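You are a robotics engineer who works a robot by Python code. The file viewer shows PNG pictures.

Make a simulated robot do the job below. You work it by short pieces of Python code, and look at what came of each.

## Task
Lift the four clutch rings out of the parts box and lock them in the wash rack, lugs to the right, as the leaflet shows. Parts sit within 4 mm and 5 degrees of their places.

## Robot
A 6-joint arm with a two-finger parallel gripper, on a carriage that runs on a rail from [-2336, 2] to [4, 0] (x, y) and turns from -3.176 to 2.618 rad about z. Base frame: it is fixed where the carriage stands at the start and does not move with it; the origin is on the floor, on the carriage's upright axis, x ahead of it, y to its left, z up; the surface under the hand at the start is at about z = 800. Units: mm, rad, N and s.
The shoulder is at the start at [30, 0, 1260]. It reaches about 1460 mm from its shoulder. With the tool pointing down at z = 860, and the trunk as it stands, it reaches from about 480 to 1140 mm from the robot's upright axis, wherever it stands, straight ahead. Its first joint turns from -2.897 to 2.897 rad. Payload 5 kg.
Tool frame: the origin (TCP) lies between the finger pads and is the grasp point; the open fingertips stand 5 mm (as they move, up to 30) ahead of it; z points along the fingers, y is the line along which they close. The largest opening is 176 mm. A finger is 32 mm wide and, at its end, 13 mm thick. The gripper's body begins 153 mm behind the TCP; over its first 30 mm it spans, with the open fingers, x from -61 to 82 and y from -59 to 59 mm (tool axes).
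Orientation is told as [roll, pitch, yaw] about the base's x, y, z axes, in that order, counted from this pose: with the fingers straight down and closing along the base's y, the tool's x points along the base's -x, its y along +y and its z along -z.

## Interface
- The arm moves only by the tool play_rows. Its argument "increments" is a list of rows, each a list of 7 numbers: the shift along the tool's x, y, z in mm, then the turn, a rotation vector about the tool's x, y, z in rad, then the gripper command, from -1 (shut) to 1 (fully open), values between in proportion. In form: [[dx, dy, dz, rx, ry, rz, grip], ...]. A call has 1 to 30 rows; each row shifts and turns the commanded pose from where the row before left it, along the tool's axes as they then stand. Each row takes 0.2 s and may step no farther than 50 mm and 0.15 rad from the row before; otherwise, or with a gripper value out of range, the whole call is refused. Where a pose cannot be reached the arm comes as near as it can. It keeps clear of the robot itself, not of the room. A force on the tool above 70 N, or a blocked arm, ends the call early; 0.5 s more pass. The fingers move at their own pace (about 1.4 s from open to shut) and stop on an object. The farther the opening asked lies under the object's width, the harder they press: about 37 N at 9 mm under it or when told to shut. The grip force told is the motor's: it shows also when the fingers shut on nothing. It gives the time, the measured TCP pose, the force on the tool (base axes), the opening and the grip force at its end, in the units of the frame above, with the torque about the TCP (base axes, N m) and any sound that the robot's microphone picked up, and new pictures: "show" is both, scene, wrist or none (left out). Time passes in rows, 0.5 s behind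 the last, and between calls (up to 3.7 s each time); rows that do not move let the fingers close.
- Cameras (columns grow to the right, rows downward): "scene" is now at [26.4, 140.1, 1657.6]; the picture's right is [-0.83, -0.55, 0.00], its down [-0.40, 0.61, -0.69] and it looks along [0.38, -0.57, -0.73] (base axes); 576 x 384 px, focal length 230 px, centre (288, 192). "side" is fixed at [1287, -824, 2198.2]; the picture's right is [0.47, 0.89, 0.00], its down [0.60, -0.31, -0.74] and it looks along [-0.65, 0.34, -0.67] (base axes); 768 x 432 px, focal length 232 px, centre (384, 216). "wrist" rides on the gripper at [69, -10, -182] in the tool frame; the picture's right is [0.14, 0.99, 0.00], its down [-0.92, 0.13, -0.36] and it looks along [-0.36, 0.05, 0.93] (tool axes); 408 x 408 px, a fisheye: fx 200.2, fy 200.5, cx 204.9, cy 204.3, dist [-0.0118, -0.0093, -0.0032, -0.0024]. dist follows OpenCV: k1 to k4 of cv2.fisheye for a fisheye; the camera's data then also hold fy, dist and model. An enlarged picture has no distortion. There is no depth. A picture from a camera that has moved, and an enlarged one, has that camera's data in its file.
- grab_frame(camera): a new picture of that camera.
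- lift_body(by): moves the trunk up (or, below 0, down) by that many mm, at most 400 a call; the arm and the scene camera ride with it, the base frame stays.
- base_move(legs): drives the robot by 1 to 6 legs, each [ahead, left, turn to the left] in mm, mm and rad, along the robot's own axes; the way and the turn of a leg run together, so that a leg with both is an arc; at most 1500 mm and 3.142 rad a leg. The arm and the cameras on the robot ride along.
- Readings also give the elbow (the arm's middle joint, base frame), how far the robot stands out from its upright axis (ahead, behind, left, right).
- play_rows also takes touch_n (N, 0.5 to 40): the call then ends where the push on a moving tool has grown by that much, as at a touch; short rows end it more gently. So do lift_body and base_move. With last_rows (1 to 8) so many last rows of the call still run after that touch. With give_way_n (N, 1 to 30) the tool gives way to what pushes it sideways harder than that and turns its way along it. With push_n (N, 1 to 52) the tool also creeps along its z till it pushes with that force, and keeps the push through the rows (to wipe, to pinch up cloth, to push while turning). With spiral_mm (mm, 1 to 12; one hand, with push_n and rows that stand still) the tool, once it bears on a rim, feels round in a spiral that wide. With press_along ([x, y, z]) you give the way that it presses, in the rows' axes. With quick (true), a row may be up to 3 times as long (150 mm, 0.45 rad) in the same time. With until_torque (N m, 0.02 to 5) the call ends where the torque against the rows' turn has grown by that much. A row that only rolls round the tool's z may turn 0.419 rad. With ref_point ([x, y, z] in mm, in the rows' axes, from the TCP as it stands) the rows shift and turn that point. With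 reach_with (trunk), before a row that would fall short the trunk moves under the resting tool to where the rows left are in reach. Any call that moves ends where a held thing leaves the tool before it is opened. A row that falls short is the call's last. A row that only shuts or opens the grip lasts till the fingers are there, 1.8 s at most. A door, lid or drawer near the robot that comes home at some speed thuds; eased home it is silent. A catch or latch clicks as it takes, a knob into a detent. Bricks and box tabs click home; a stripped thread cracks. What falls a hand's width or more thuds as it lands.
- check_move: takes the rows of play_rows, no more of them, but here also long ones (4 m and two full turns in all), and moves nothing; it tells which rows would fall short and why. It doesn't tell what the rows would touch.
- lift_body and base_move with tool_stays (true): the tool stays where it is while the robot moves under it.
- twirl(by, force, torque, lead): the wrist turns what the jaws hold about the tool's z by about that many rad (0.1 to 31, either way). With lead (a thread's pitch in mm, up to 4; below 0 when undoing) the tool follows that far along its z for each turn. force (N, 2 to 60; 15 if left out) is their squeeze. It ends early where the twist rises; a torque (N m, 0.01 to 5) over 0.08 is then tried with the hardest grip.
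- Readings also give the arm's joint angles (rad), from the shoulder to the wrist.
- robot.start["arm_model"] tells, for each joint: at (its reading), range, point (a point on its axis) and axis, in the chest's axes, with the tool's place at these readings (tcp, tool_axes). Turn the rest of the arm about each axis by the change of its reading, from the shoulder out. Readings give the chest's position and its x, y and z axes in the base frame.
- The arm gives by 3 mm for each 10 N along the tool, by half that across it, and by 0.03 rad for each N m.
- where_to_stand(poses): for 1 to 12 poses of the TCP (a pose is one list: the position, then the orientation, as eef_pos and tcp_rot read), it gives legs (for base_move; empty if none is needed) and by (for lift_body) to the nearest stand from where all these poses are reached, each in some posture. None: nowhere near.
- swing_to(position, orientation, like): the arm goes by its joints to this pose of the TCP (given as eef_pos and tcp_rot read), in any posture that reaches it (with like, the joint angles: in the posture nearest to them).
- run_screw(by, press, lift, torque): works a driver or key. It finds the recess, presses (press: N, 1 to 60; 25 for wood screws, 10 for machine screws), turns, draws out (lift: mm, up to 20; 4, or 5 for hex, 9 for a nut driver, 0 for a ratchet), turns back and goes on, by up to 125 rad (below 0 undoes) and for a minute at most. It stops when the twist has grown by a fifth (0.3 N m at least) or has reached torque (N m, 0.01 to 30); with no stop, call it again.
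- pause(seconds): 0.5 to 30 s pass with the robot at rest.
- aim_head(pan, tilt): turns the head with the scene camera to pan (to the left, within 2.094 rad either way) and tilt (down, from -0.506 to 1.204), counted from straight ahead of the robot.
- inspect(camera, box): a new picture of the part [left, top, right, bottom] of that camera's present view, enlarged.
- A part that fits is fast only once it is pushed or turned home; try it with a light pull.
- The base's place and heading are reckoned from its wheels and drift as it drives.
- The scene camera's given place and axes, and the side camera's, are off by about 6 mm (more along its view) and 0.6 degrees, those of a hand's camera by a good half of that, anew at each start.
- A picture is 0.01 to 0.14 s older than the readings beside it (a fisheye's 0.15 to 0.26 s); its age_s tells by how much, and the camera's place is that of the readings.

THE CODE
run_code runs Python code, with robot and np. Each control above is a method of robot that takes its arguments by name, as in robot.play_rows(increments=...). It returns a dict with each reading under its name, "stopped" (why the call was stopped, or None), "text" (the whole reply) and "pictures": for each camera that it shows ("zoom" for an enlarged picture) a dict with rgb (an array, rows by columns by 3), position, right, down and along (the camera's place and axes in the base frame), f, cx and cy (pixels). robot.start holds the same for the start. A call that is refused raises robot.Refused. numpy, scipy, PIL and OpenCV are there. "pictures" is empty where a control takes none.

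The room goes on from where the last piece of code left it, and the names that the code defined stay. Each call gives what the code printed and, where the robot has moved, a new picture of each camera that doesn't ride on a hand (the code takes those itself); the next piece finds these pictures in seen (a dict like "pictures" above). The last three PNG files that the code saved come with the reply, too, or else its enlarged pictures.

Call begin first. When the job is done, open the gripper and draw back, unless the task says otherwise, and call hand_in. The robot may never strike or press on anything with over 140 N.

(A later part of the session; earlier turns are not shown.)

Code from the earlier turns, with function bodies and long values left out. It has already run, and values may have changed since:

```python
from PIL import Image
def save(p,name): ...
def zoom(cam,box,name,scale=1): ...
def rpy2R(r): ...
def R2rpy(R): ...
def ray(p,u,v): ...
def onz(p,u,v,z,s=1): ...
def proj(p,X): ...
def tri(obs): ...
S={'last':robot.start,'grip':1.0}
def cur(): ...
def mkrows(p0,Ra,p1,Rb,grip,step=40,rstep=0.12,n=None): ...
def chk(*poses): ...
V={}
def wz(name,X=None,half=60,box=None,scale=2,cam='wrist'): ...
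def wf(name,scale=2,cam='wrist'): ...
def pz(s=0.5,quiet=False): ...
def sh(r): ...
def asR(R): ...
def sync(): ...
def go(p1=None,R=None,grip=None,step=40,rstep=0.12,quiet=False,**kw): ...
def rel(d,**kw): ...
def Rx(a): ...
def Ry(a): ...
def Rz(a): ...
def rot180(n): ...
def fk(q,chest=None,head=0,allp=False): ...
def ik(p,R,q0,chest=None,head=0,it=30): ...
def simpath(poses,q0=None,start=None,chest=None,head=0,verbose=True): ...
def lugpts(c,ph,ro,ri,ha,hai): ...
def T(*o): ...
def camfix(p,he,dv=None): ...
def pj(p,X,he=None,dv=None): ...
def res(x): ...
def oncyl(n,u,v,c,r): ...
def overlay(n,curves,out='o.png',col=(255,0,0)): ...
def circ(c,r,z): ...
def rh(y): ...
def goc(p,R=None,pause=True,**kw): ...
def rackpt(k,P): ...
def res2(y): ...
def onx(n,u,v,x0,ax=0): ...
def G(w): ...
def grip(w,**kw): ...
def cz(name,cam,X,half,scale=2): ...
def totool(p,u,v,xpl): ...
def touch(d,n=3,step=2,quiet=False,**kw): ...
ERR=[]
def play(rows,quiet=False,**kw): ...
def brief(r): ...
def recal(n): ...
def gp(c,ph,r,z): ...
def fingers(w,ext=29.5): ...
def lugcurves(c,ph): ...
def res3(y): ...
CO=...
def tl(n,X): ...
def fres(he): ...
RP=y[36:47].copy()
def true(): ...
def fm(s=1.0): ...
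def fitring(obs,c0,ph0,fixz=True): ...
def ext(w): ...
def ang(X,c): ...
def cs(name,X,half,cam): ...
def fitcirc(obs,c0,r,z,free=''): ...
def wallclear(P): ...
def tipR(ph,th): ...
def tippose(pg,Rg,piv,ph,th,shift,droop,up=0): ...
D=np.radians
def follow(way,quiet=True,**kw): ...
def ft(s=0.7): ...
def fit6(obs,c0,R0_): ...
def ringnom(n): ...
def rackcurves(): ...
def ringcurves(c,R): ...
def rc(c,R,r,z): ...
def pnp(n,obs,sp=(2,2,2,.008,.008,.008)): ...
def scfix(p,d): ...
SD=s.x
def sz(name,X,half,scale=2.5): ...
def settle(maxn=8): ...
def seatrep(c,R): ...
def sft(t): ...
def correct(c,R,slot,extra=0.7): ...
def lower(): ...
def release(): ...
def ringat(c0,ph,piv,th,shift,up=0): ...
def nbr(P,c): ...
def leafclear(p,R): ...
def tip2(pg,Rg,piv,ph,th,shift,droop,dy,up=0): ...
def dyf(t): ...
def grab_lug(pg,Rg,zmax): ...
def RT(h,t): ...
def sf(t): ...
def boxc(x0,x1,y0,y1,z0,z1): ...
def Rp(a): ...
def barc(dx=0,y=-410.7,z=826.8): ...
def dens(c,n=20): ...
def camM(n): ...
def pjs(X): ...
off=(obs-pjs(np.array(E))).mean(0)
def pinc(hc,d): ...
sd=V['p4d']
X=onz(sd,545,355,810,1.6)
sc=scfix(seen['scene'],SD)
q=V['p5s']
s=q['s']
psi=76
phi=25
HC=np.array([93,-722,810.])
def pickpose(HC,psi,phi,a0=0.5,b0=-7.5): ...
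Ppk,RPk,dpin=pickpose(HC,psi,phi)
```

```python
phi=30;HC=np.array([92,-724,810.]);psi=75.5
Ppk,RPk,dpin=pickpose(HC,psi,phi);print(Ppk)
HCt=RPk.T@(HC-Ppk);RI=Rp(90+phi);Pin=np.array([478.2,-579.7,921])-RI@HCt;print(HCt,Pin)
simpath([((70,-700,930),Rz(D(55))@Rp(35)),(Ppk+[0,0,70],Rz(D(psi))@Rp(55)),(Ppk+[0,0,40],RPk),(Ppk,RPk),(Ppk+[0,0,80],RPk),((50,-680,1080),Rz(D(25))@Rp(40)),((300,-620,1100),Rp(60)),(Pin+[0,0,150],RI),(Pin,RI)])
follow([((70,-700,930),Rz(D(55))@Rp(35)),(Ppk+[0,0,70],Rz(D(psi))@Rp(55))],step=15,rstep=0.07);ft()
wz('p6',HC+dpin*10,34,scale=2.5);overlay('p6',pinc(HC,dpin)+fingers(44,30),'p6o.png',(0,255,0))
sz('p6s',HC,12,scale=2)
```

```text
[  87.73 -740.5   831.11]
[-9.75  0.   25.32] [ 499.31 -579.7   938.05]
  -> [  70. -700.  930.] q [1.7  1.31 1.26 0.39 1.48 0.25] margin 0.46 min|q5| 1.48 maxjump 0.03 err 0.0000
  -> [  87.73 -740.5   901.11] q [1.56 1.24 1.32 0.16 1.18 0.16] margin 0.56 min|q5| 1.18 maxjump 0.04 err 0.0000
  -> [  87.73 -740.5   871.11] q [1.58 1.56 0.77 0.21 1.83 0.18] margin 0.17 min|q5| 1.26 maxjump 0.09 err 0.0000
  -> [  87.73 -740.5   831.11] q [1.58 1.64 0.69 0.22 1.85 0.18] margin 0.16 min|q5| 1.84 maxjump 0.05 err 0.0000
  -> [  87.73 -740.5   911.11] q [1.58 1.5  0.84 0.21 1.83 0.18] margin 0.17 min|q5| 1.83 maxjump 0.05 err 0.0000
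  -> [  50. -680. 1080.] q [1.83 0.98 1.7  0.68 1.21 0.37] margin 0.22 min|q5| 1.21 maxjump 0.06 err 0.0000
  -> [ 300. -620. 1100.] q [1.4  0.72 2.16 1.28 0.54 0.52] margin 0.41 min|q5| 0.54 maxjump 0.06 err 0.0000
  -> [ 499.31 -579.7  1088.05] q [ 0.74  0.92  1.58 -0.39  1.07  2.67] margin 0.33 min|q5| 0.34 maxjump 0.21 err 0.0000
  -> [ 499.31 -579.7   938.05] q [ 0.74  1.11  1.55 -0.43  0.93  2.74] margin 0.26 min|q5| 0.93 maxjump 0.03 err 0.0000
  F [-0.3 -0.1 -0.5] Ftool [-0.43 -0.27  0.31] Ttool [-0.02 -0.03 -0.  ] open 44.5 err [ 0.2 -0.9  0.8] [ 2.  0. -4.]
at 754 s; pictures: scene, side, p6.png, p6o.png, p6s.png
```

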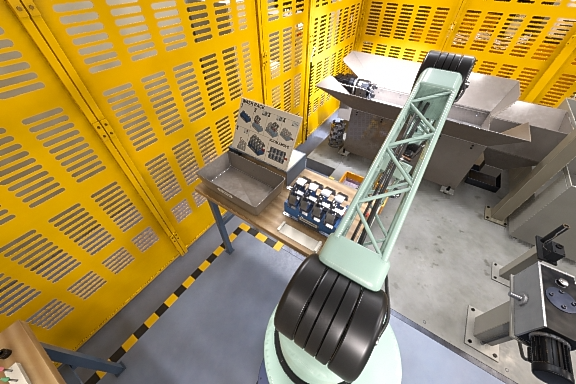

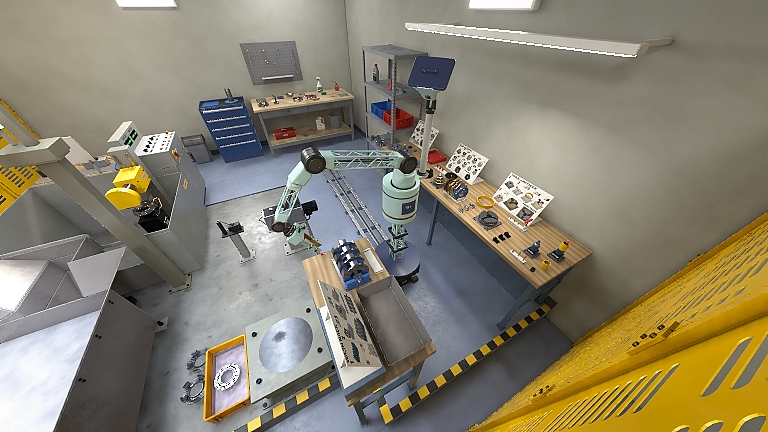

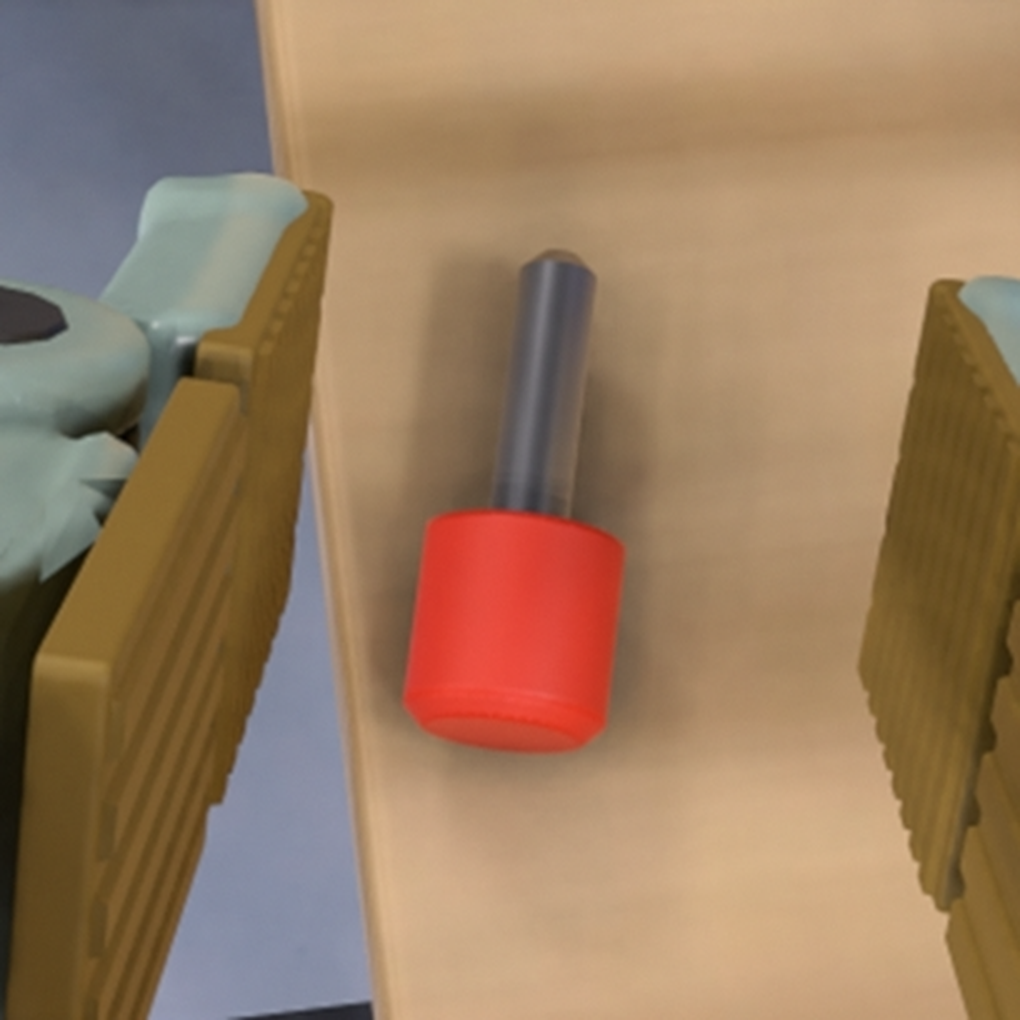

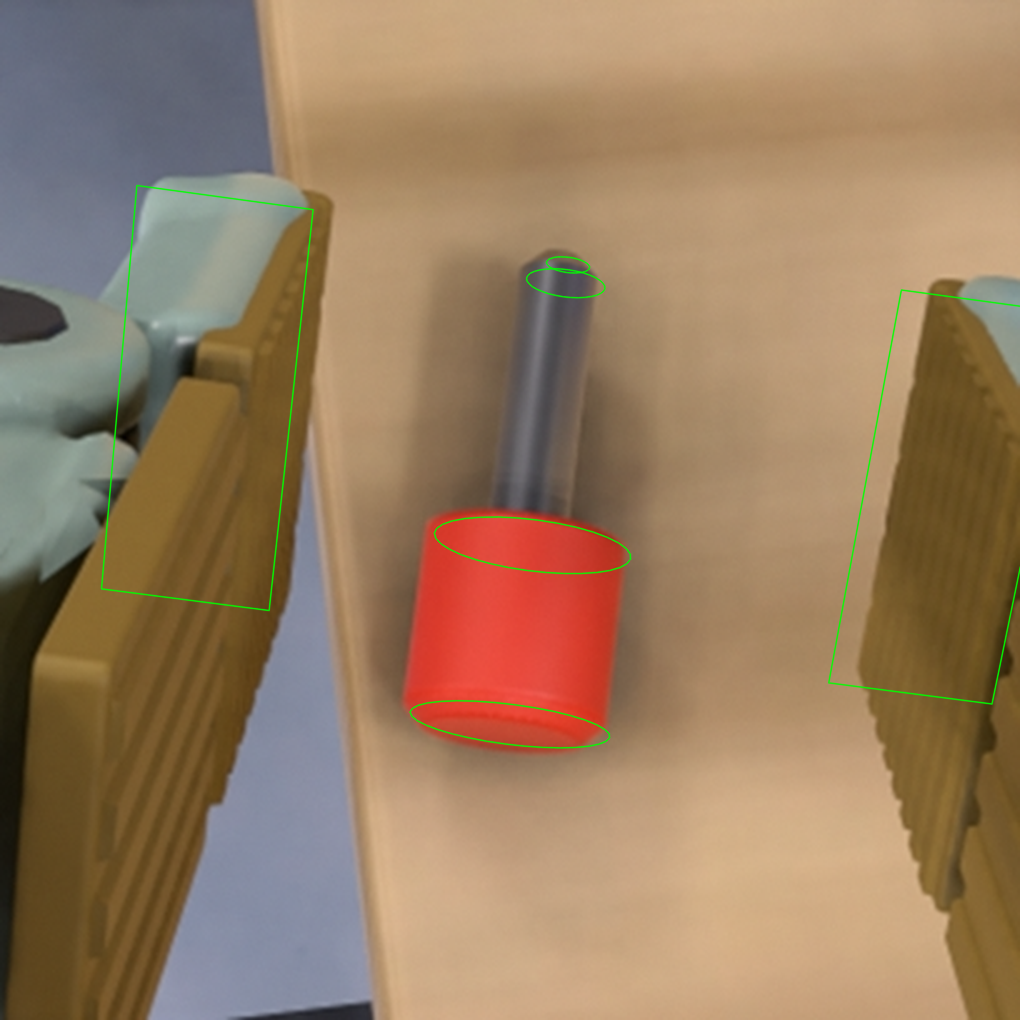

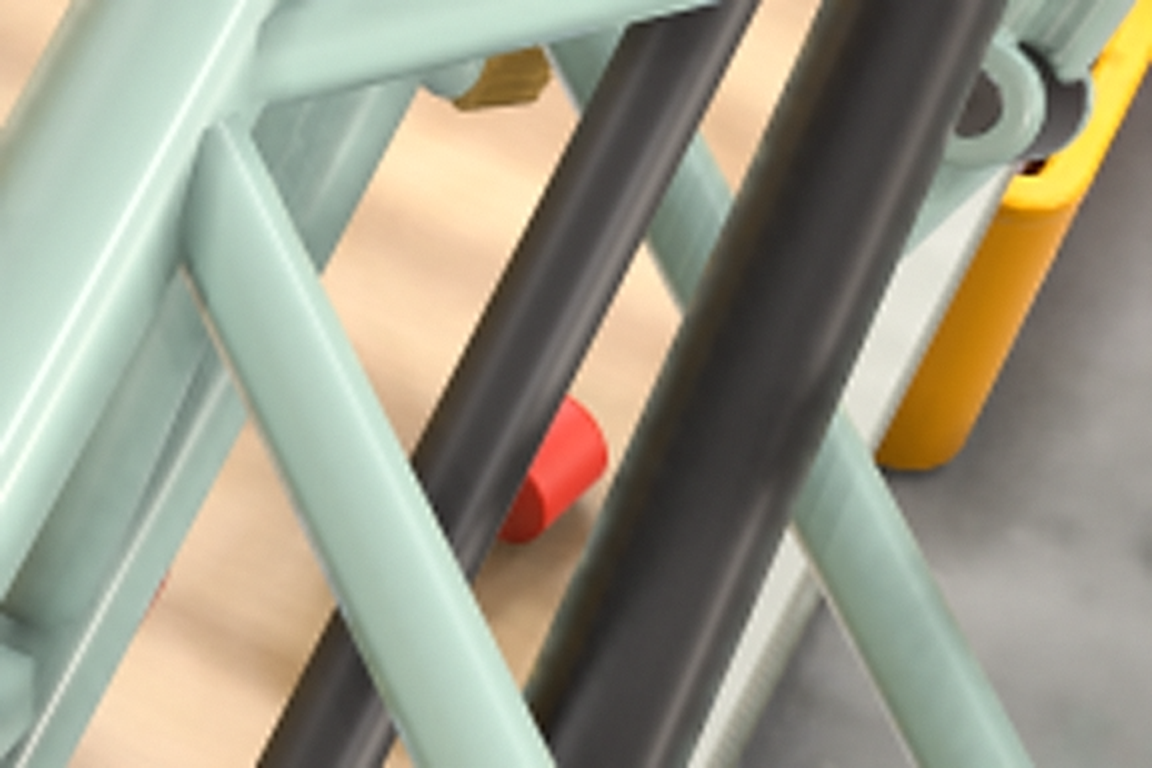

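```python
A=[onx('p6',u,v,810,2) for u,v in((427,521),(625,547),(404,699),(607,722),(520,269),(596,278))]
f_=(A[0]+A[1])/2;b_=(A[2]+A[3])/2;t_=(A[4]+A[5])/2;print(f_,b_,t_,np.degrees(np.arctan2(*(t_-b_)[1::-1])),np.linalg.norm(A[0]-A[1]))
psi=np.degrees(np.arctan2(*(t_-b_)[1::-1]));dpin=Rz(D(psi))@np.array([1.,0,0]);HC=f_-dpin*9.7
Ppk,RPk,dpin=pickpose(HC,psi,phi);print(HC,Ppk)
follow([(Ppk+[0,0,40],RPk)],step=8,rstep=0.05)
goc(Ppk+[0,0,22],RPk,step=4,quiet=True);ft()
wz('p7',HC+dpin*10,40,scale=2.5);overlay('p7',pinc(HC,dpin)+fingers(44,30),'p7o.png',(0,255,0))
cz('p7d','side',HC,8,scale=1.5)
```

```text
[  94.   -713.36  810.  ] [  89.68 -730.81  810.  ] [ 100.78 -686.62  810.  ] 75.89457892551138 19.8005914069145
[  91.63 -722.77  810.  ] [  87.48 -739.3   831.11]
  F [-0.7  0.  -0.4] Ftool [-0.43 -0.68  0.05] Ttool [-0.01  0.01  0.01] open 44.5 err [0.7 0.7 0.6] [ 6.  6. -4.]
at 759 s; pictures: scene, side, p7.png, p7o.png, p7d.png
```

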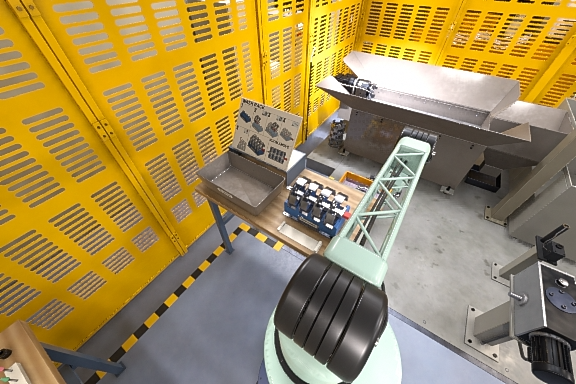

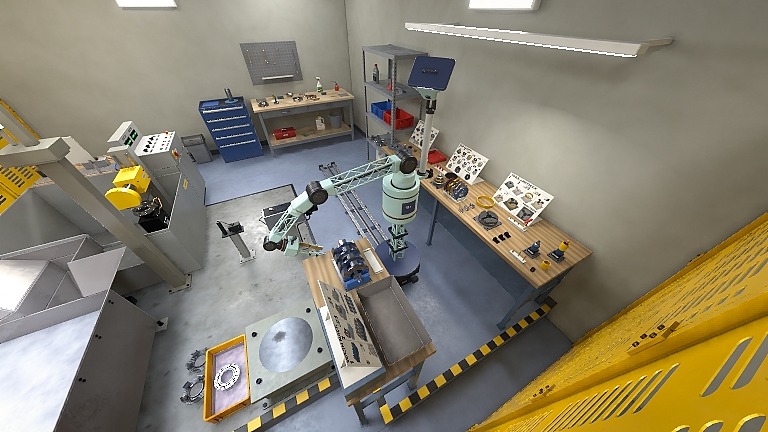

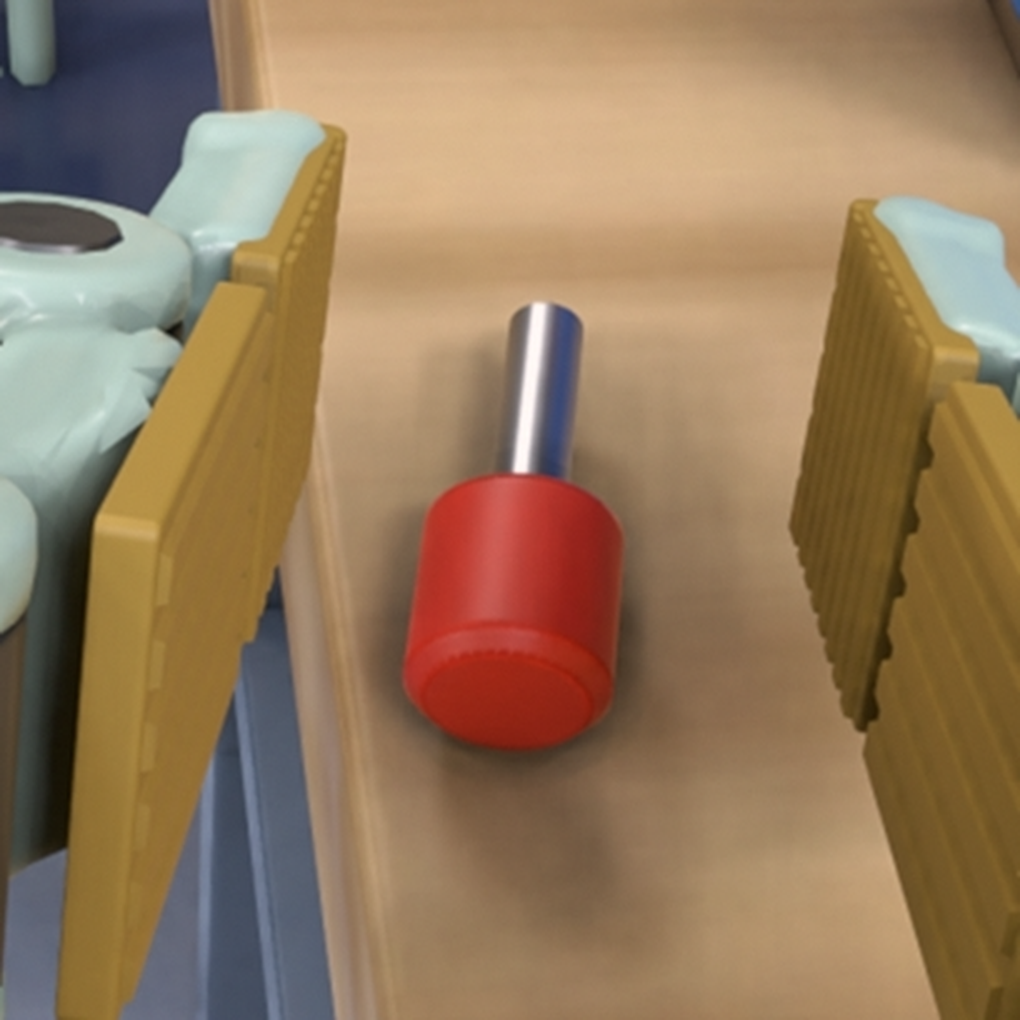

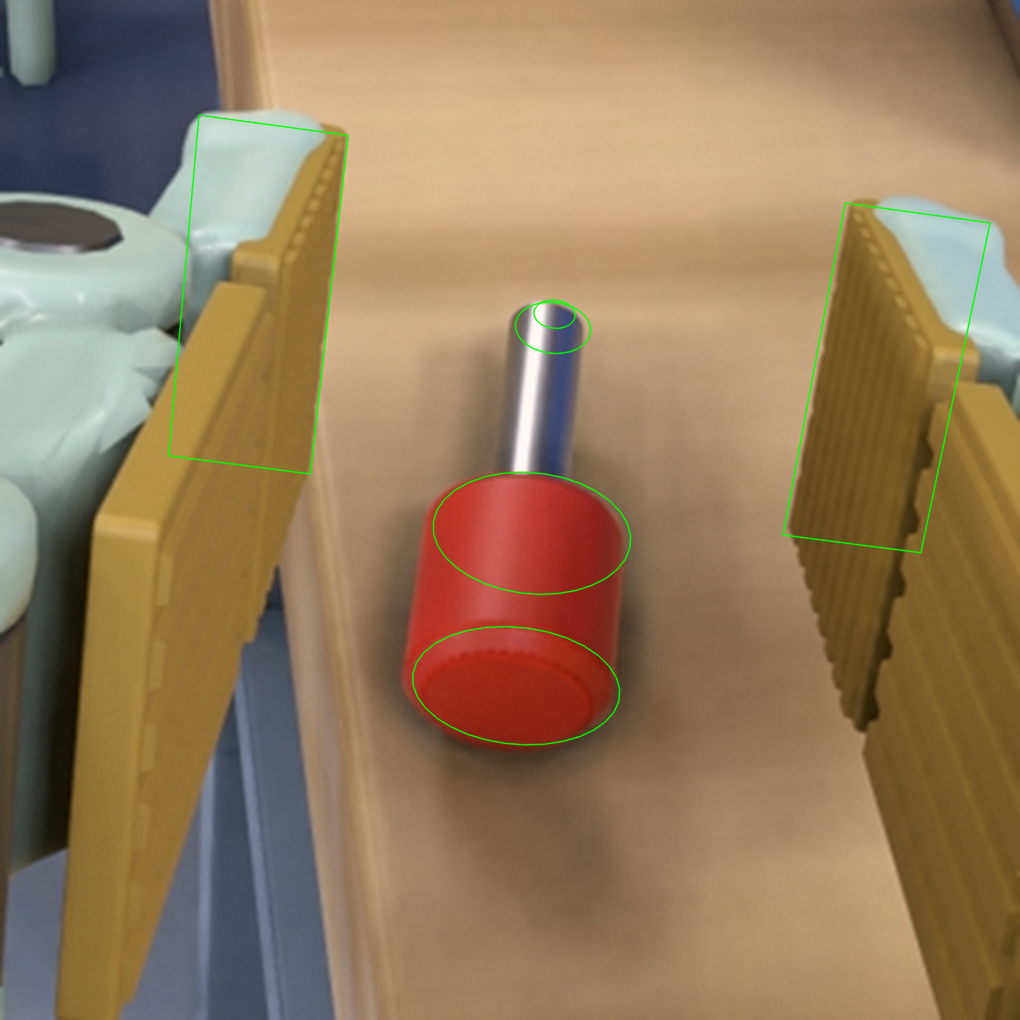

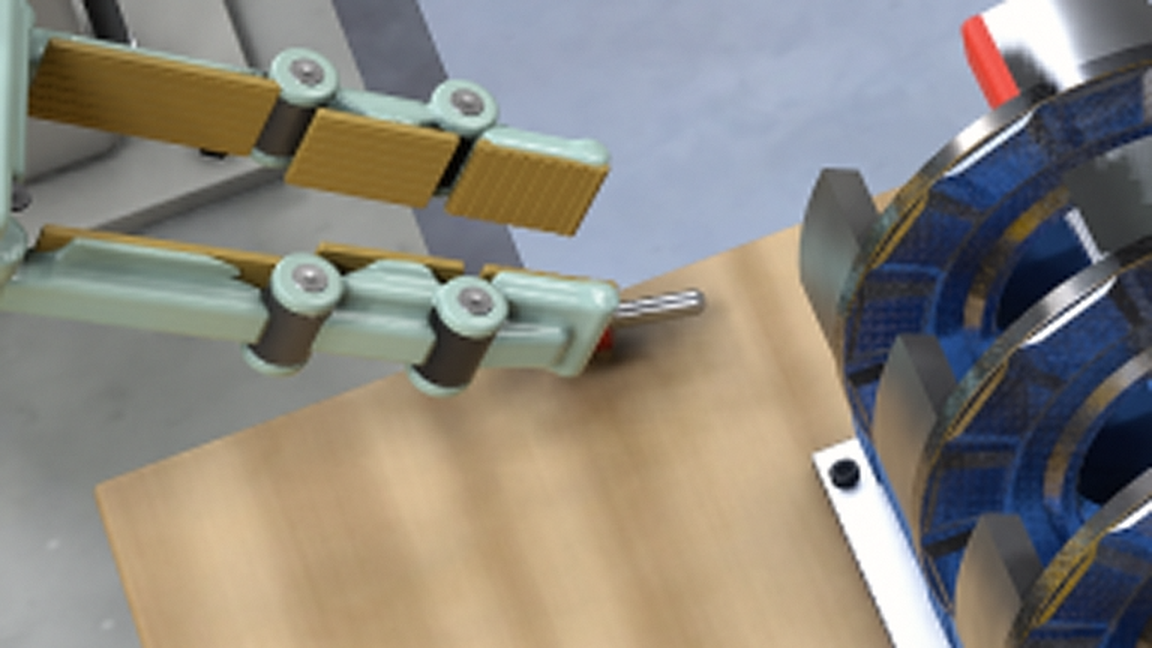

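```python
P2=Ppk+np.array([-1.2,0,0])
goc(P2+[0,0,8],RPk,step=3,quiet=True)
r=touch((0,0,-11),n=3,step=1);ft()
print(S['cmd'][0]-P2,true()[0]-P2)
if r['stopped']: go(S['cmd'][0]+[0,0,1.2],quiet=True);ft()
BP=[172,168,240,236]
wz('p8',box=BP,scale=2.5);overlay('p8',pinc(HC+[-0.7,0,0],dpin)+fingers(44,30),'p8o.png',(0,255,0))
```

```text
t 763.7 pos [87.1, -738.8, 829.2] err [0.8 0.5 1.1] [ 3. -2.  5.] F [-0.4, 0.1, 0.0] T [-0.03, -0.01, -0.04] open 44.5 gf 0.1 stop None
  F [ 0.   0.6 -0.9] Ftool [-0.49 -0.14  0.95] Ttool [0.   0.01 0.  ] open 44.5 err [1.1 0.6 0.6] [ 4.  4. -4.]
[-0. -0. -3.] [ 1.78  1.13 -0.84]
at 764 s; pictures: scene, side, p8.png, p8o.png
```

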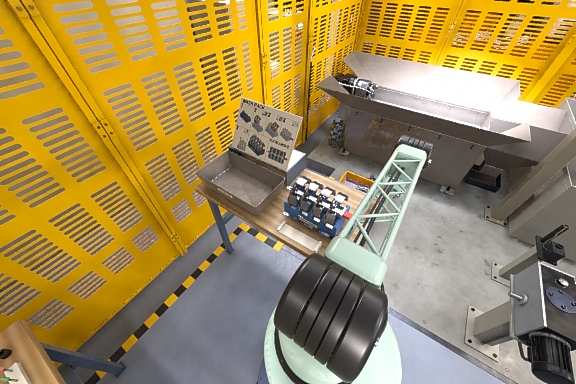

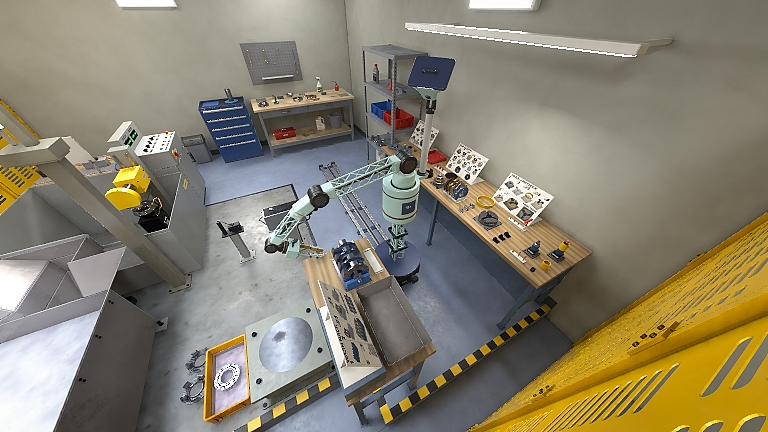

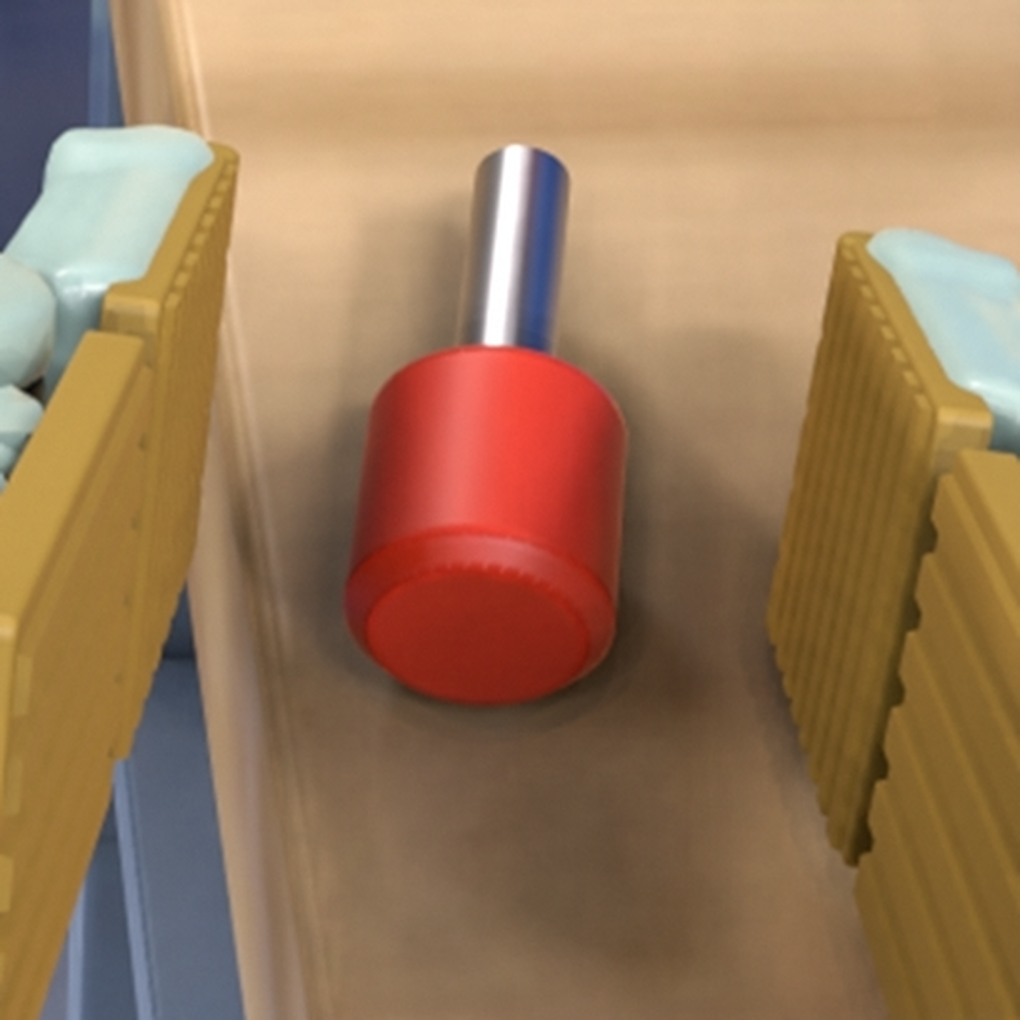

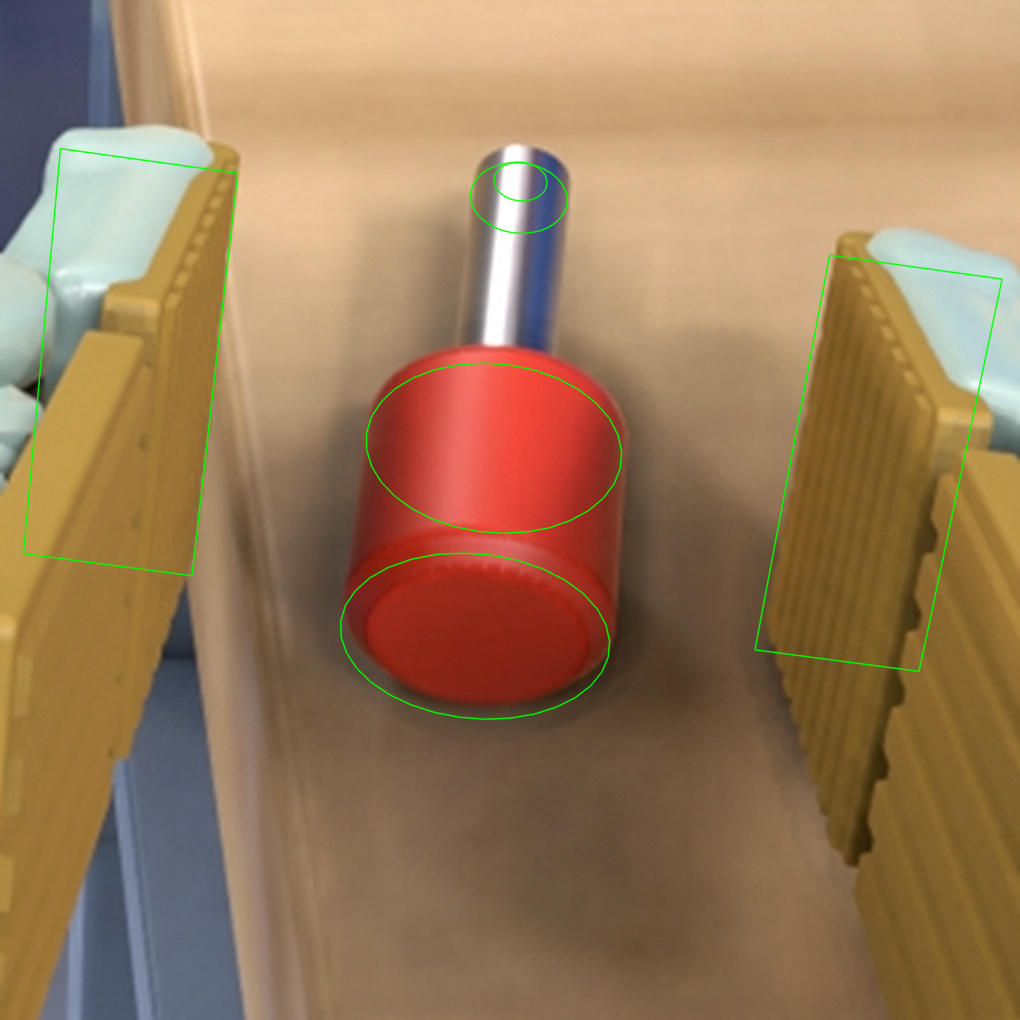

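```python
grip(28,quiet=True);grip(22,quiet=True);grip(17,quiet=True);ft();grip(None,quiet=True);ft()
wz('p9',box=BP,scale=2);gp=S['cmd'][0].copy()
goc(gp+[0,0,5],RPk,step=1.5,quiet=True);ft()
goc(gp+[2,0,25],RPk,step=5,quiet=True);ft()
wz('p10',box=BP,scale=2)
Image.fromarray(np.hstack([np.array(Image.open(n+'.png')) for n in('p9','p10')])).save('p910.png')
cz('p10d','side',HC+[0,0,25],7,scale=1.5)
```

```text
F [ 0.4 -0.3  0.4] Ftool [ 0.25  0.46 -0.37] Ttool [-0.02 -0.02  0.03] open 19.9 err [1.1 0.6 0.6] [ 4.  4. -4.]
  F [0.3 0.2 1. ] Ftool [ 1.    0.25 -0.27] Ttool [-0.01  0.01 -0.01] open 19.3 err [1.1 0.6 0.6] [ 4.  4. -4.]
  F [ 0.5 -0.9 -0.6] Ftool [-0.9   0.7  -0.36] Ttool [-0.03 -0.04 -0.01] open 19.3 err [ 1.  -0.4  0.3] [ 4.  4. -4.]
  F [ 0.   0.5 -0.7] Ftool [-0.37 -0.12  0.77] Ttool [-0.04  0.   -0.03] open 19.3 err [ 0.9 -0.3  1.5] [ 4.  4. -4.]
at 774 s; pictures: scene, side, p10.png, p910.png, p10d.png
```

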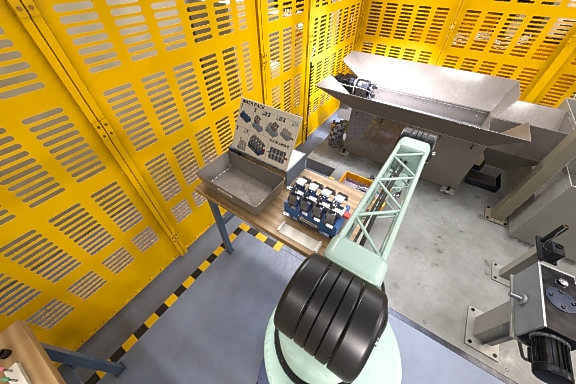

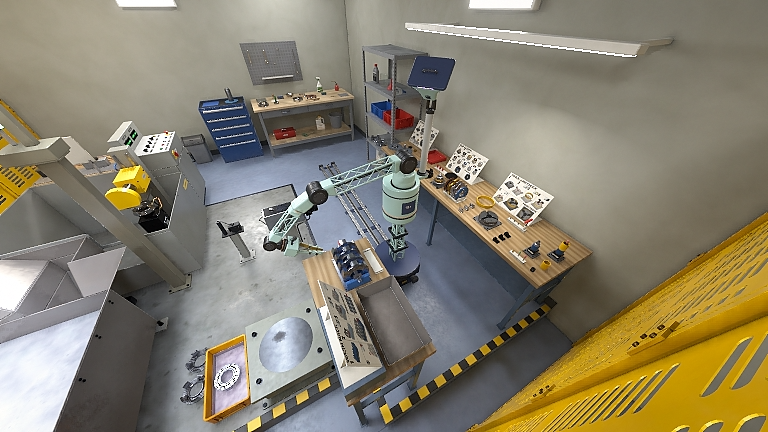

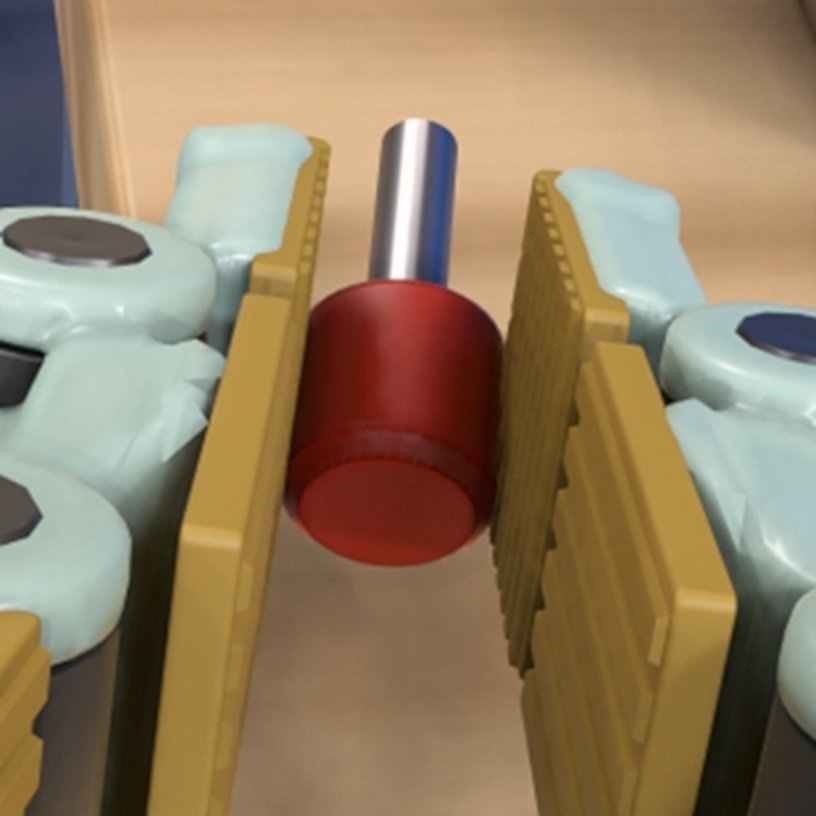

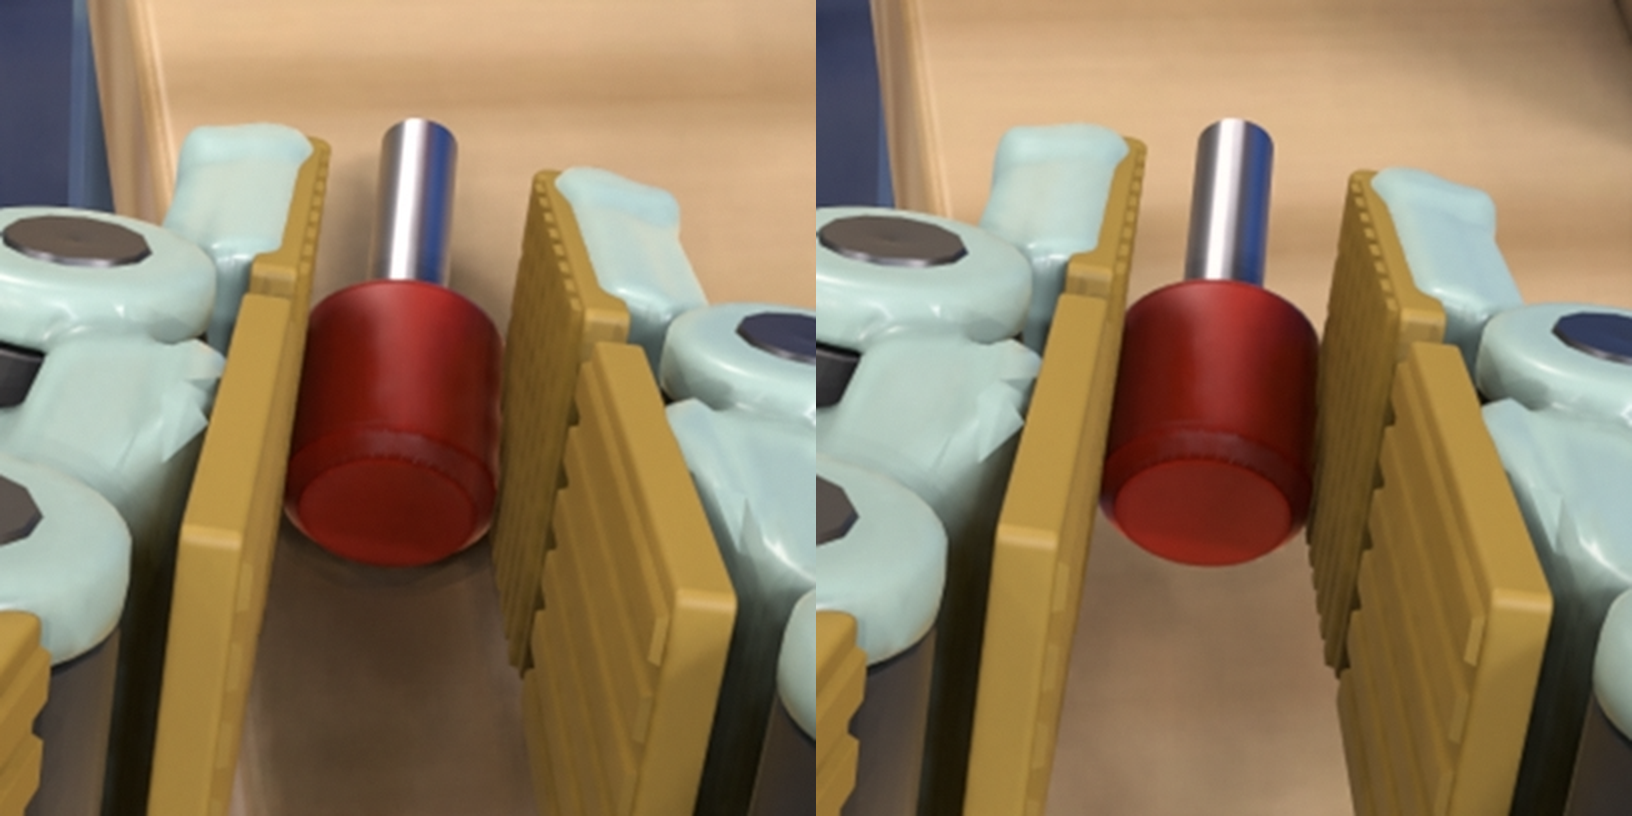

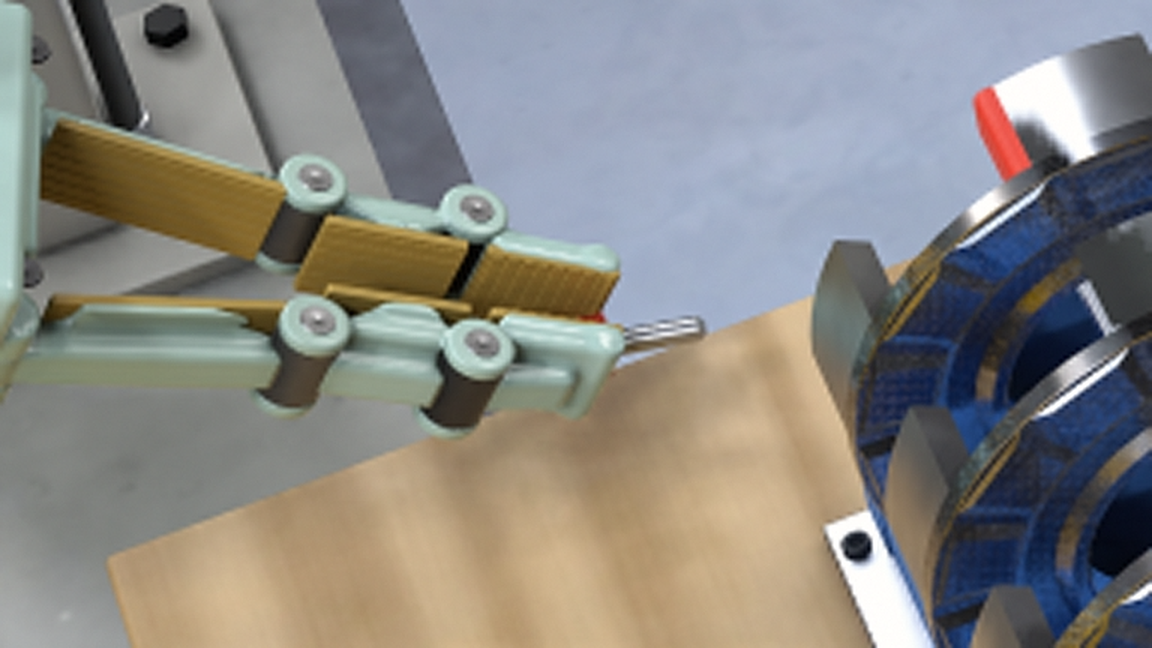

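```python
bk=onx('p9',387,512,809.9,2);se=onx('p9',418,146,809.9,2);dd=(se-bk)/np.linalg.norm(se-bk);print(bk,se,np.linalg.norm(se-bk),np.degrees(np.arctan2(dd[1],dd[0])))
o9,M9=camM('p9');PC=(np.array([bk,se,se+dd*2])-o9)@M9
p9t=V['p9']['position']-V['p9']['tcp'][1]@CO;PT_=(np.array([bk,se,se+dd*2])-p9t)@V['p9']['tcp'][1];print('tool',PT_)
Pin=np.array([478.2,-579.7,911.0])-RI@PT_[2];print('tip at bar top: TCP',Pin,RI@(PT_[1]-PT_[0])/np.linalg.norm(PT_[1]-PT_[0]))
ERR.clear()
follow([(gp+[5,0,90],RPk),((70,-690,1080),Rz(D(25))@Rp(40)),((300,-620,1110),Rp(60))],step=20,rstep=0.07)
follow([(Pin+[0,0,130],RI)],step=10,rstep=0.035);ft()
goc(Pin+[0,0,50],RI,step=12,quiet=True);ft()
goc(Pin+[0,0,25],RI,step=6,quiet=True);ft()
wz('q1',(470,-579.7,915),45,scale=2.5);overlay('q1',rackcurves(),'q1o.png')
cz('q1d','side',(478,-579.7,925),7,scale=1.5)
```

```text
[  89.56 -731.16  809.9 ] [ 100.77 -684.56  809.9 ] 47.93037864222241 76.47091706805188
tool [[-14.11  -0.25  16.34]
 [  9.69  -0.48  57.94]
 [ 10.69  -0.49  59.67]]
tip at bar top: TCP [ 498.78 -580.19  968.02] [-0.  0. -1.]
  F [ 0.3  0.3 -0.9] Ftool [ 0.71 -0.3   0.63] Ttool [ 0.01 -0.02 -0.05] open 19.3 err [-1.3 -0.4  1.2] [-1. -0. -7.]
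  F [-0.3 -0.1 -0.8] Ftool [0.14 0.1  0.84] Ttool [ 0.02  0.   -0.01] open 19.3 err [-1.5 -0.2  1.7] [ 1. -0. -5.]
  F [-0.6 -0.8  0.4] Ftool [-0.72  0.8  -0.05] Ttool [ 0.    0.03 -0.01] open 19.3 err [-0.8 -0.   1.5] [ 1. -0. -5.]
at 794 s; pictures: scene, side, q1.png, q1o.png, q1d.png
```

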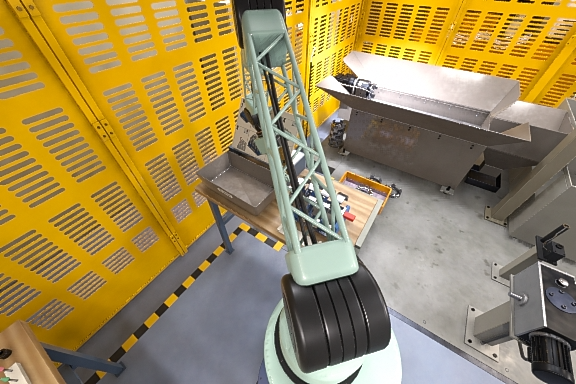

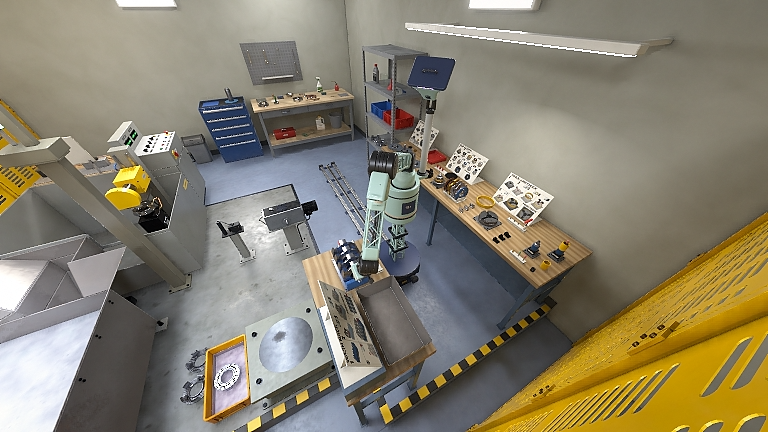

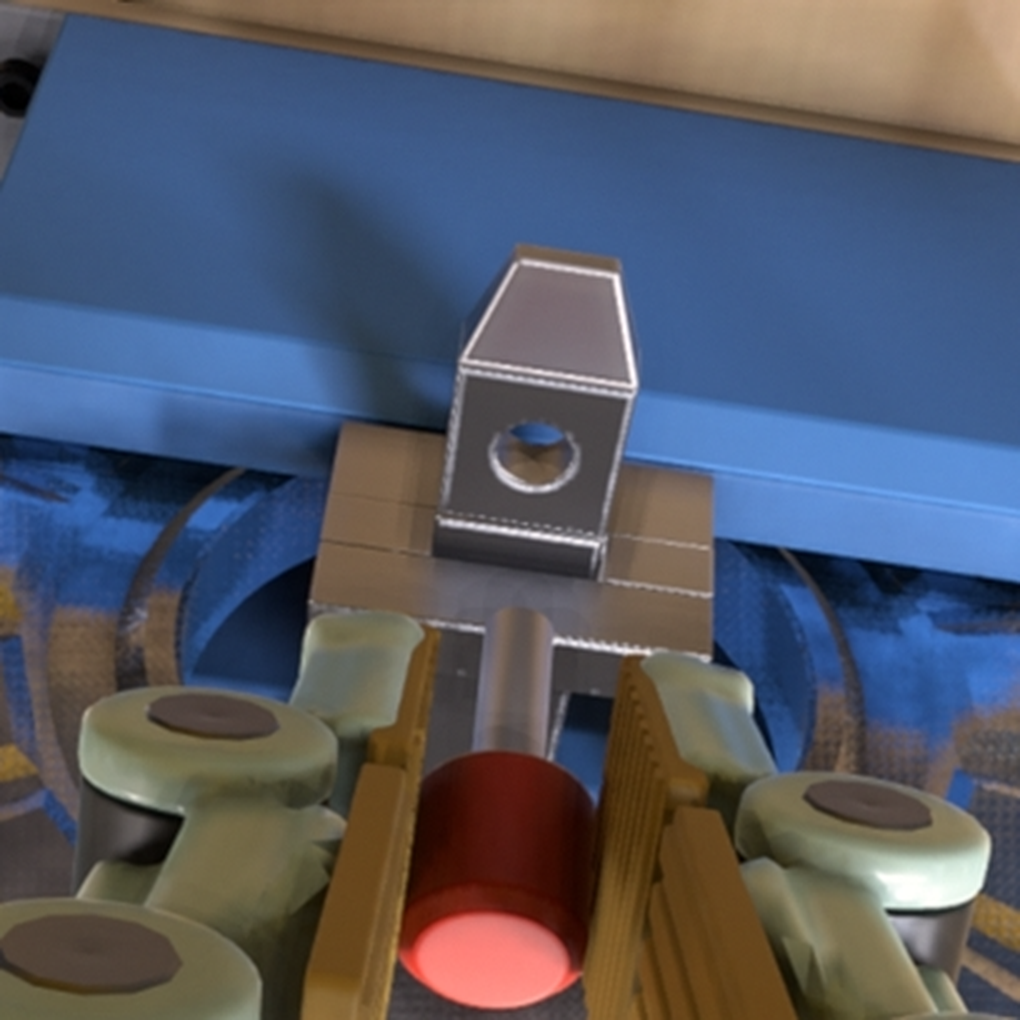

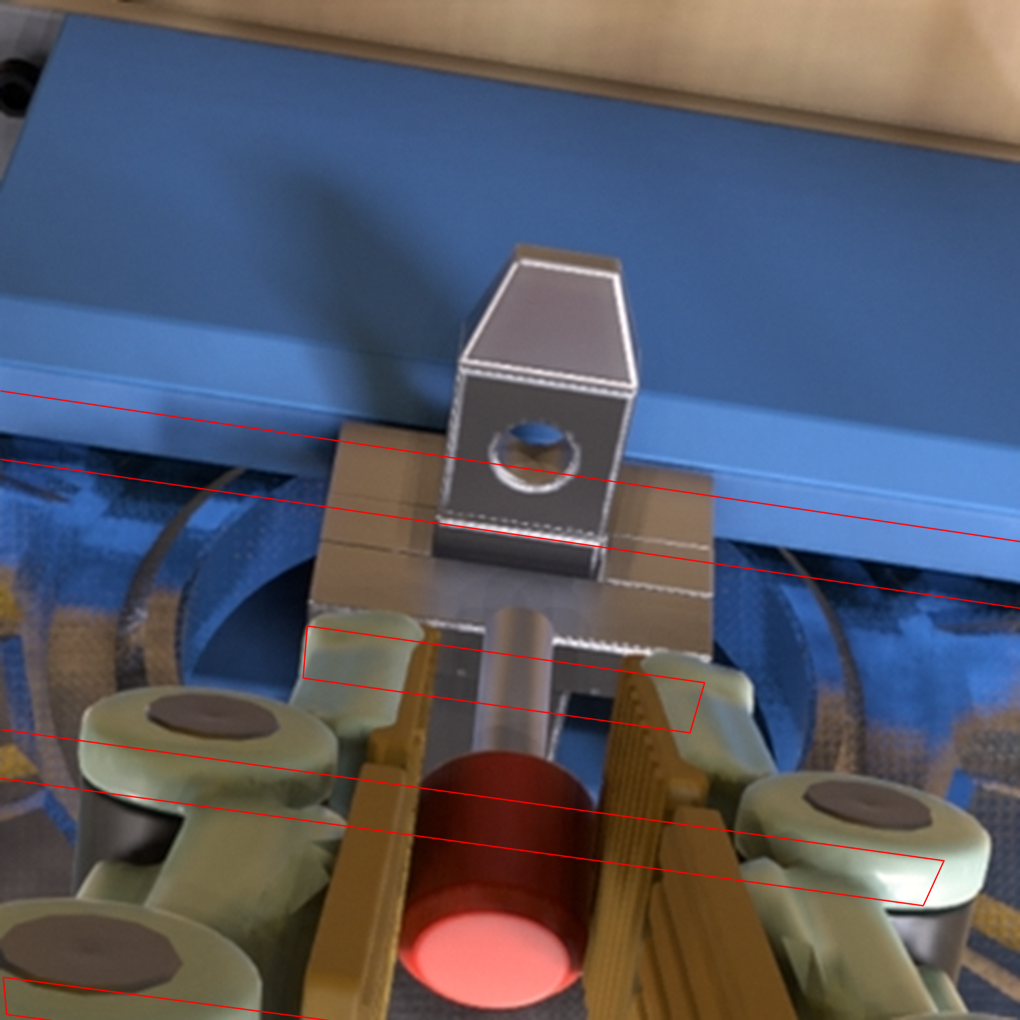

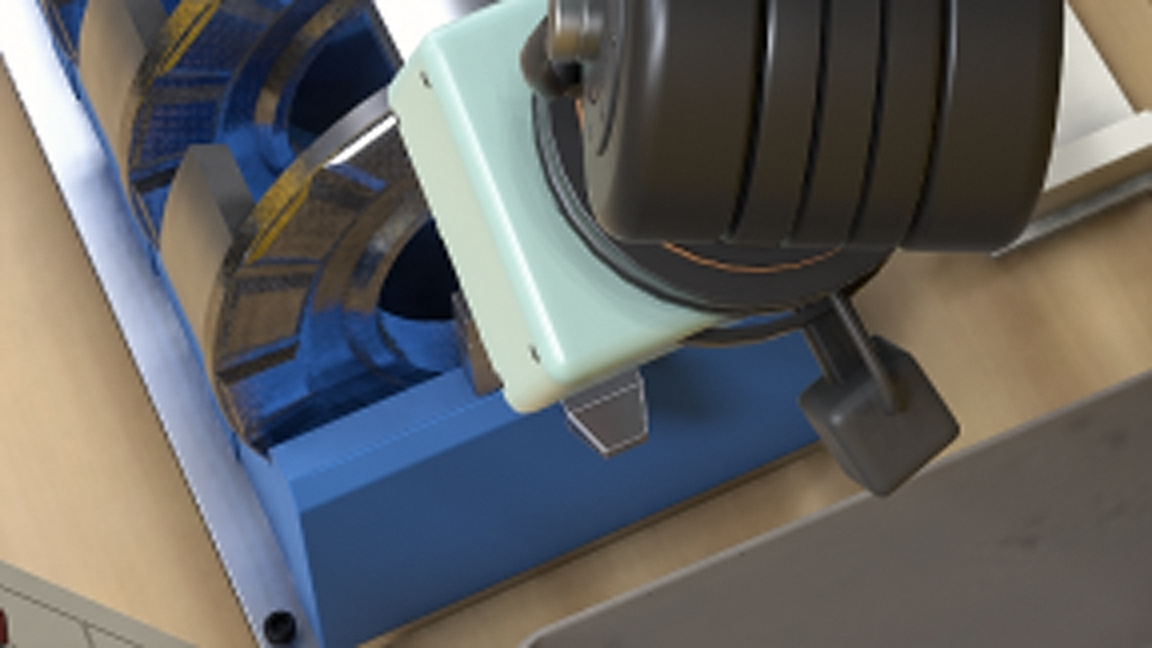

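```python
a=rackpt('LNp',RP);b=rackpt('LFp',RP)
V['q1']['dv']=pnp('q1',{'LNp':(310,603),'LFp':(712,656),(a[0],a[1],888.2):(342,422),(b[0],b[1],888.2):(714,476)})
hole=onx('q1',535,457,911.0,2);o,M=camM('q1');pin=o+PC@M.T;print(hole,pin,'bar w',np.linalg.norm(onx('q1',459,368,911,2)-onx('q1',638,392,911,2)),'hole d',np.linalg.norm(onx('q1',489,451,911,2)-onx('q1',581,463,911,2)))
dlt=hole-pin[2];print(dlt)
goc(S['cmd'][0]+dlt+[0,0,4],RI,step=4,quiet=True);ft()
wz('q2',box=[176,156,236,216],scale=2.5)
```

```text
dv [-2.04  0.25 -0.29] [-2.86  8.64 -4.43] res [ 0. -1. -0.  1.  1.  1. -1. -0.]
[ 477.72 -579.35  911.  ] [[ 476.45 -579.5   987.78]
 [ 475.87 -579.36  939.85]
 [ 475.84 -579.35  937.85]] bar w 21.55203365379876 hole d 11.477355122833206
[  1.88   0.   -26.85]
  F [ 0.3  0.3 -1.2] Ftool [ 0.86 -0.29  0.89] Ttool [ 0.01  0.   -0.02] open 19.3 err [0.8 0.4 0.6] [ 1. -0. -5.]
at 797 s; pictures: scene, side, q2.png
```

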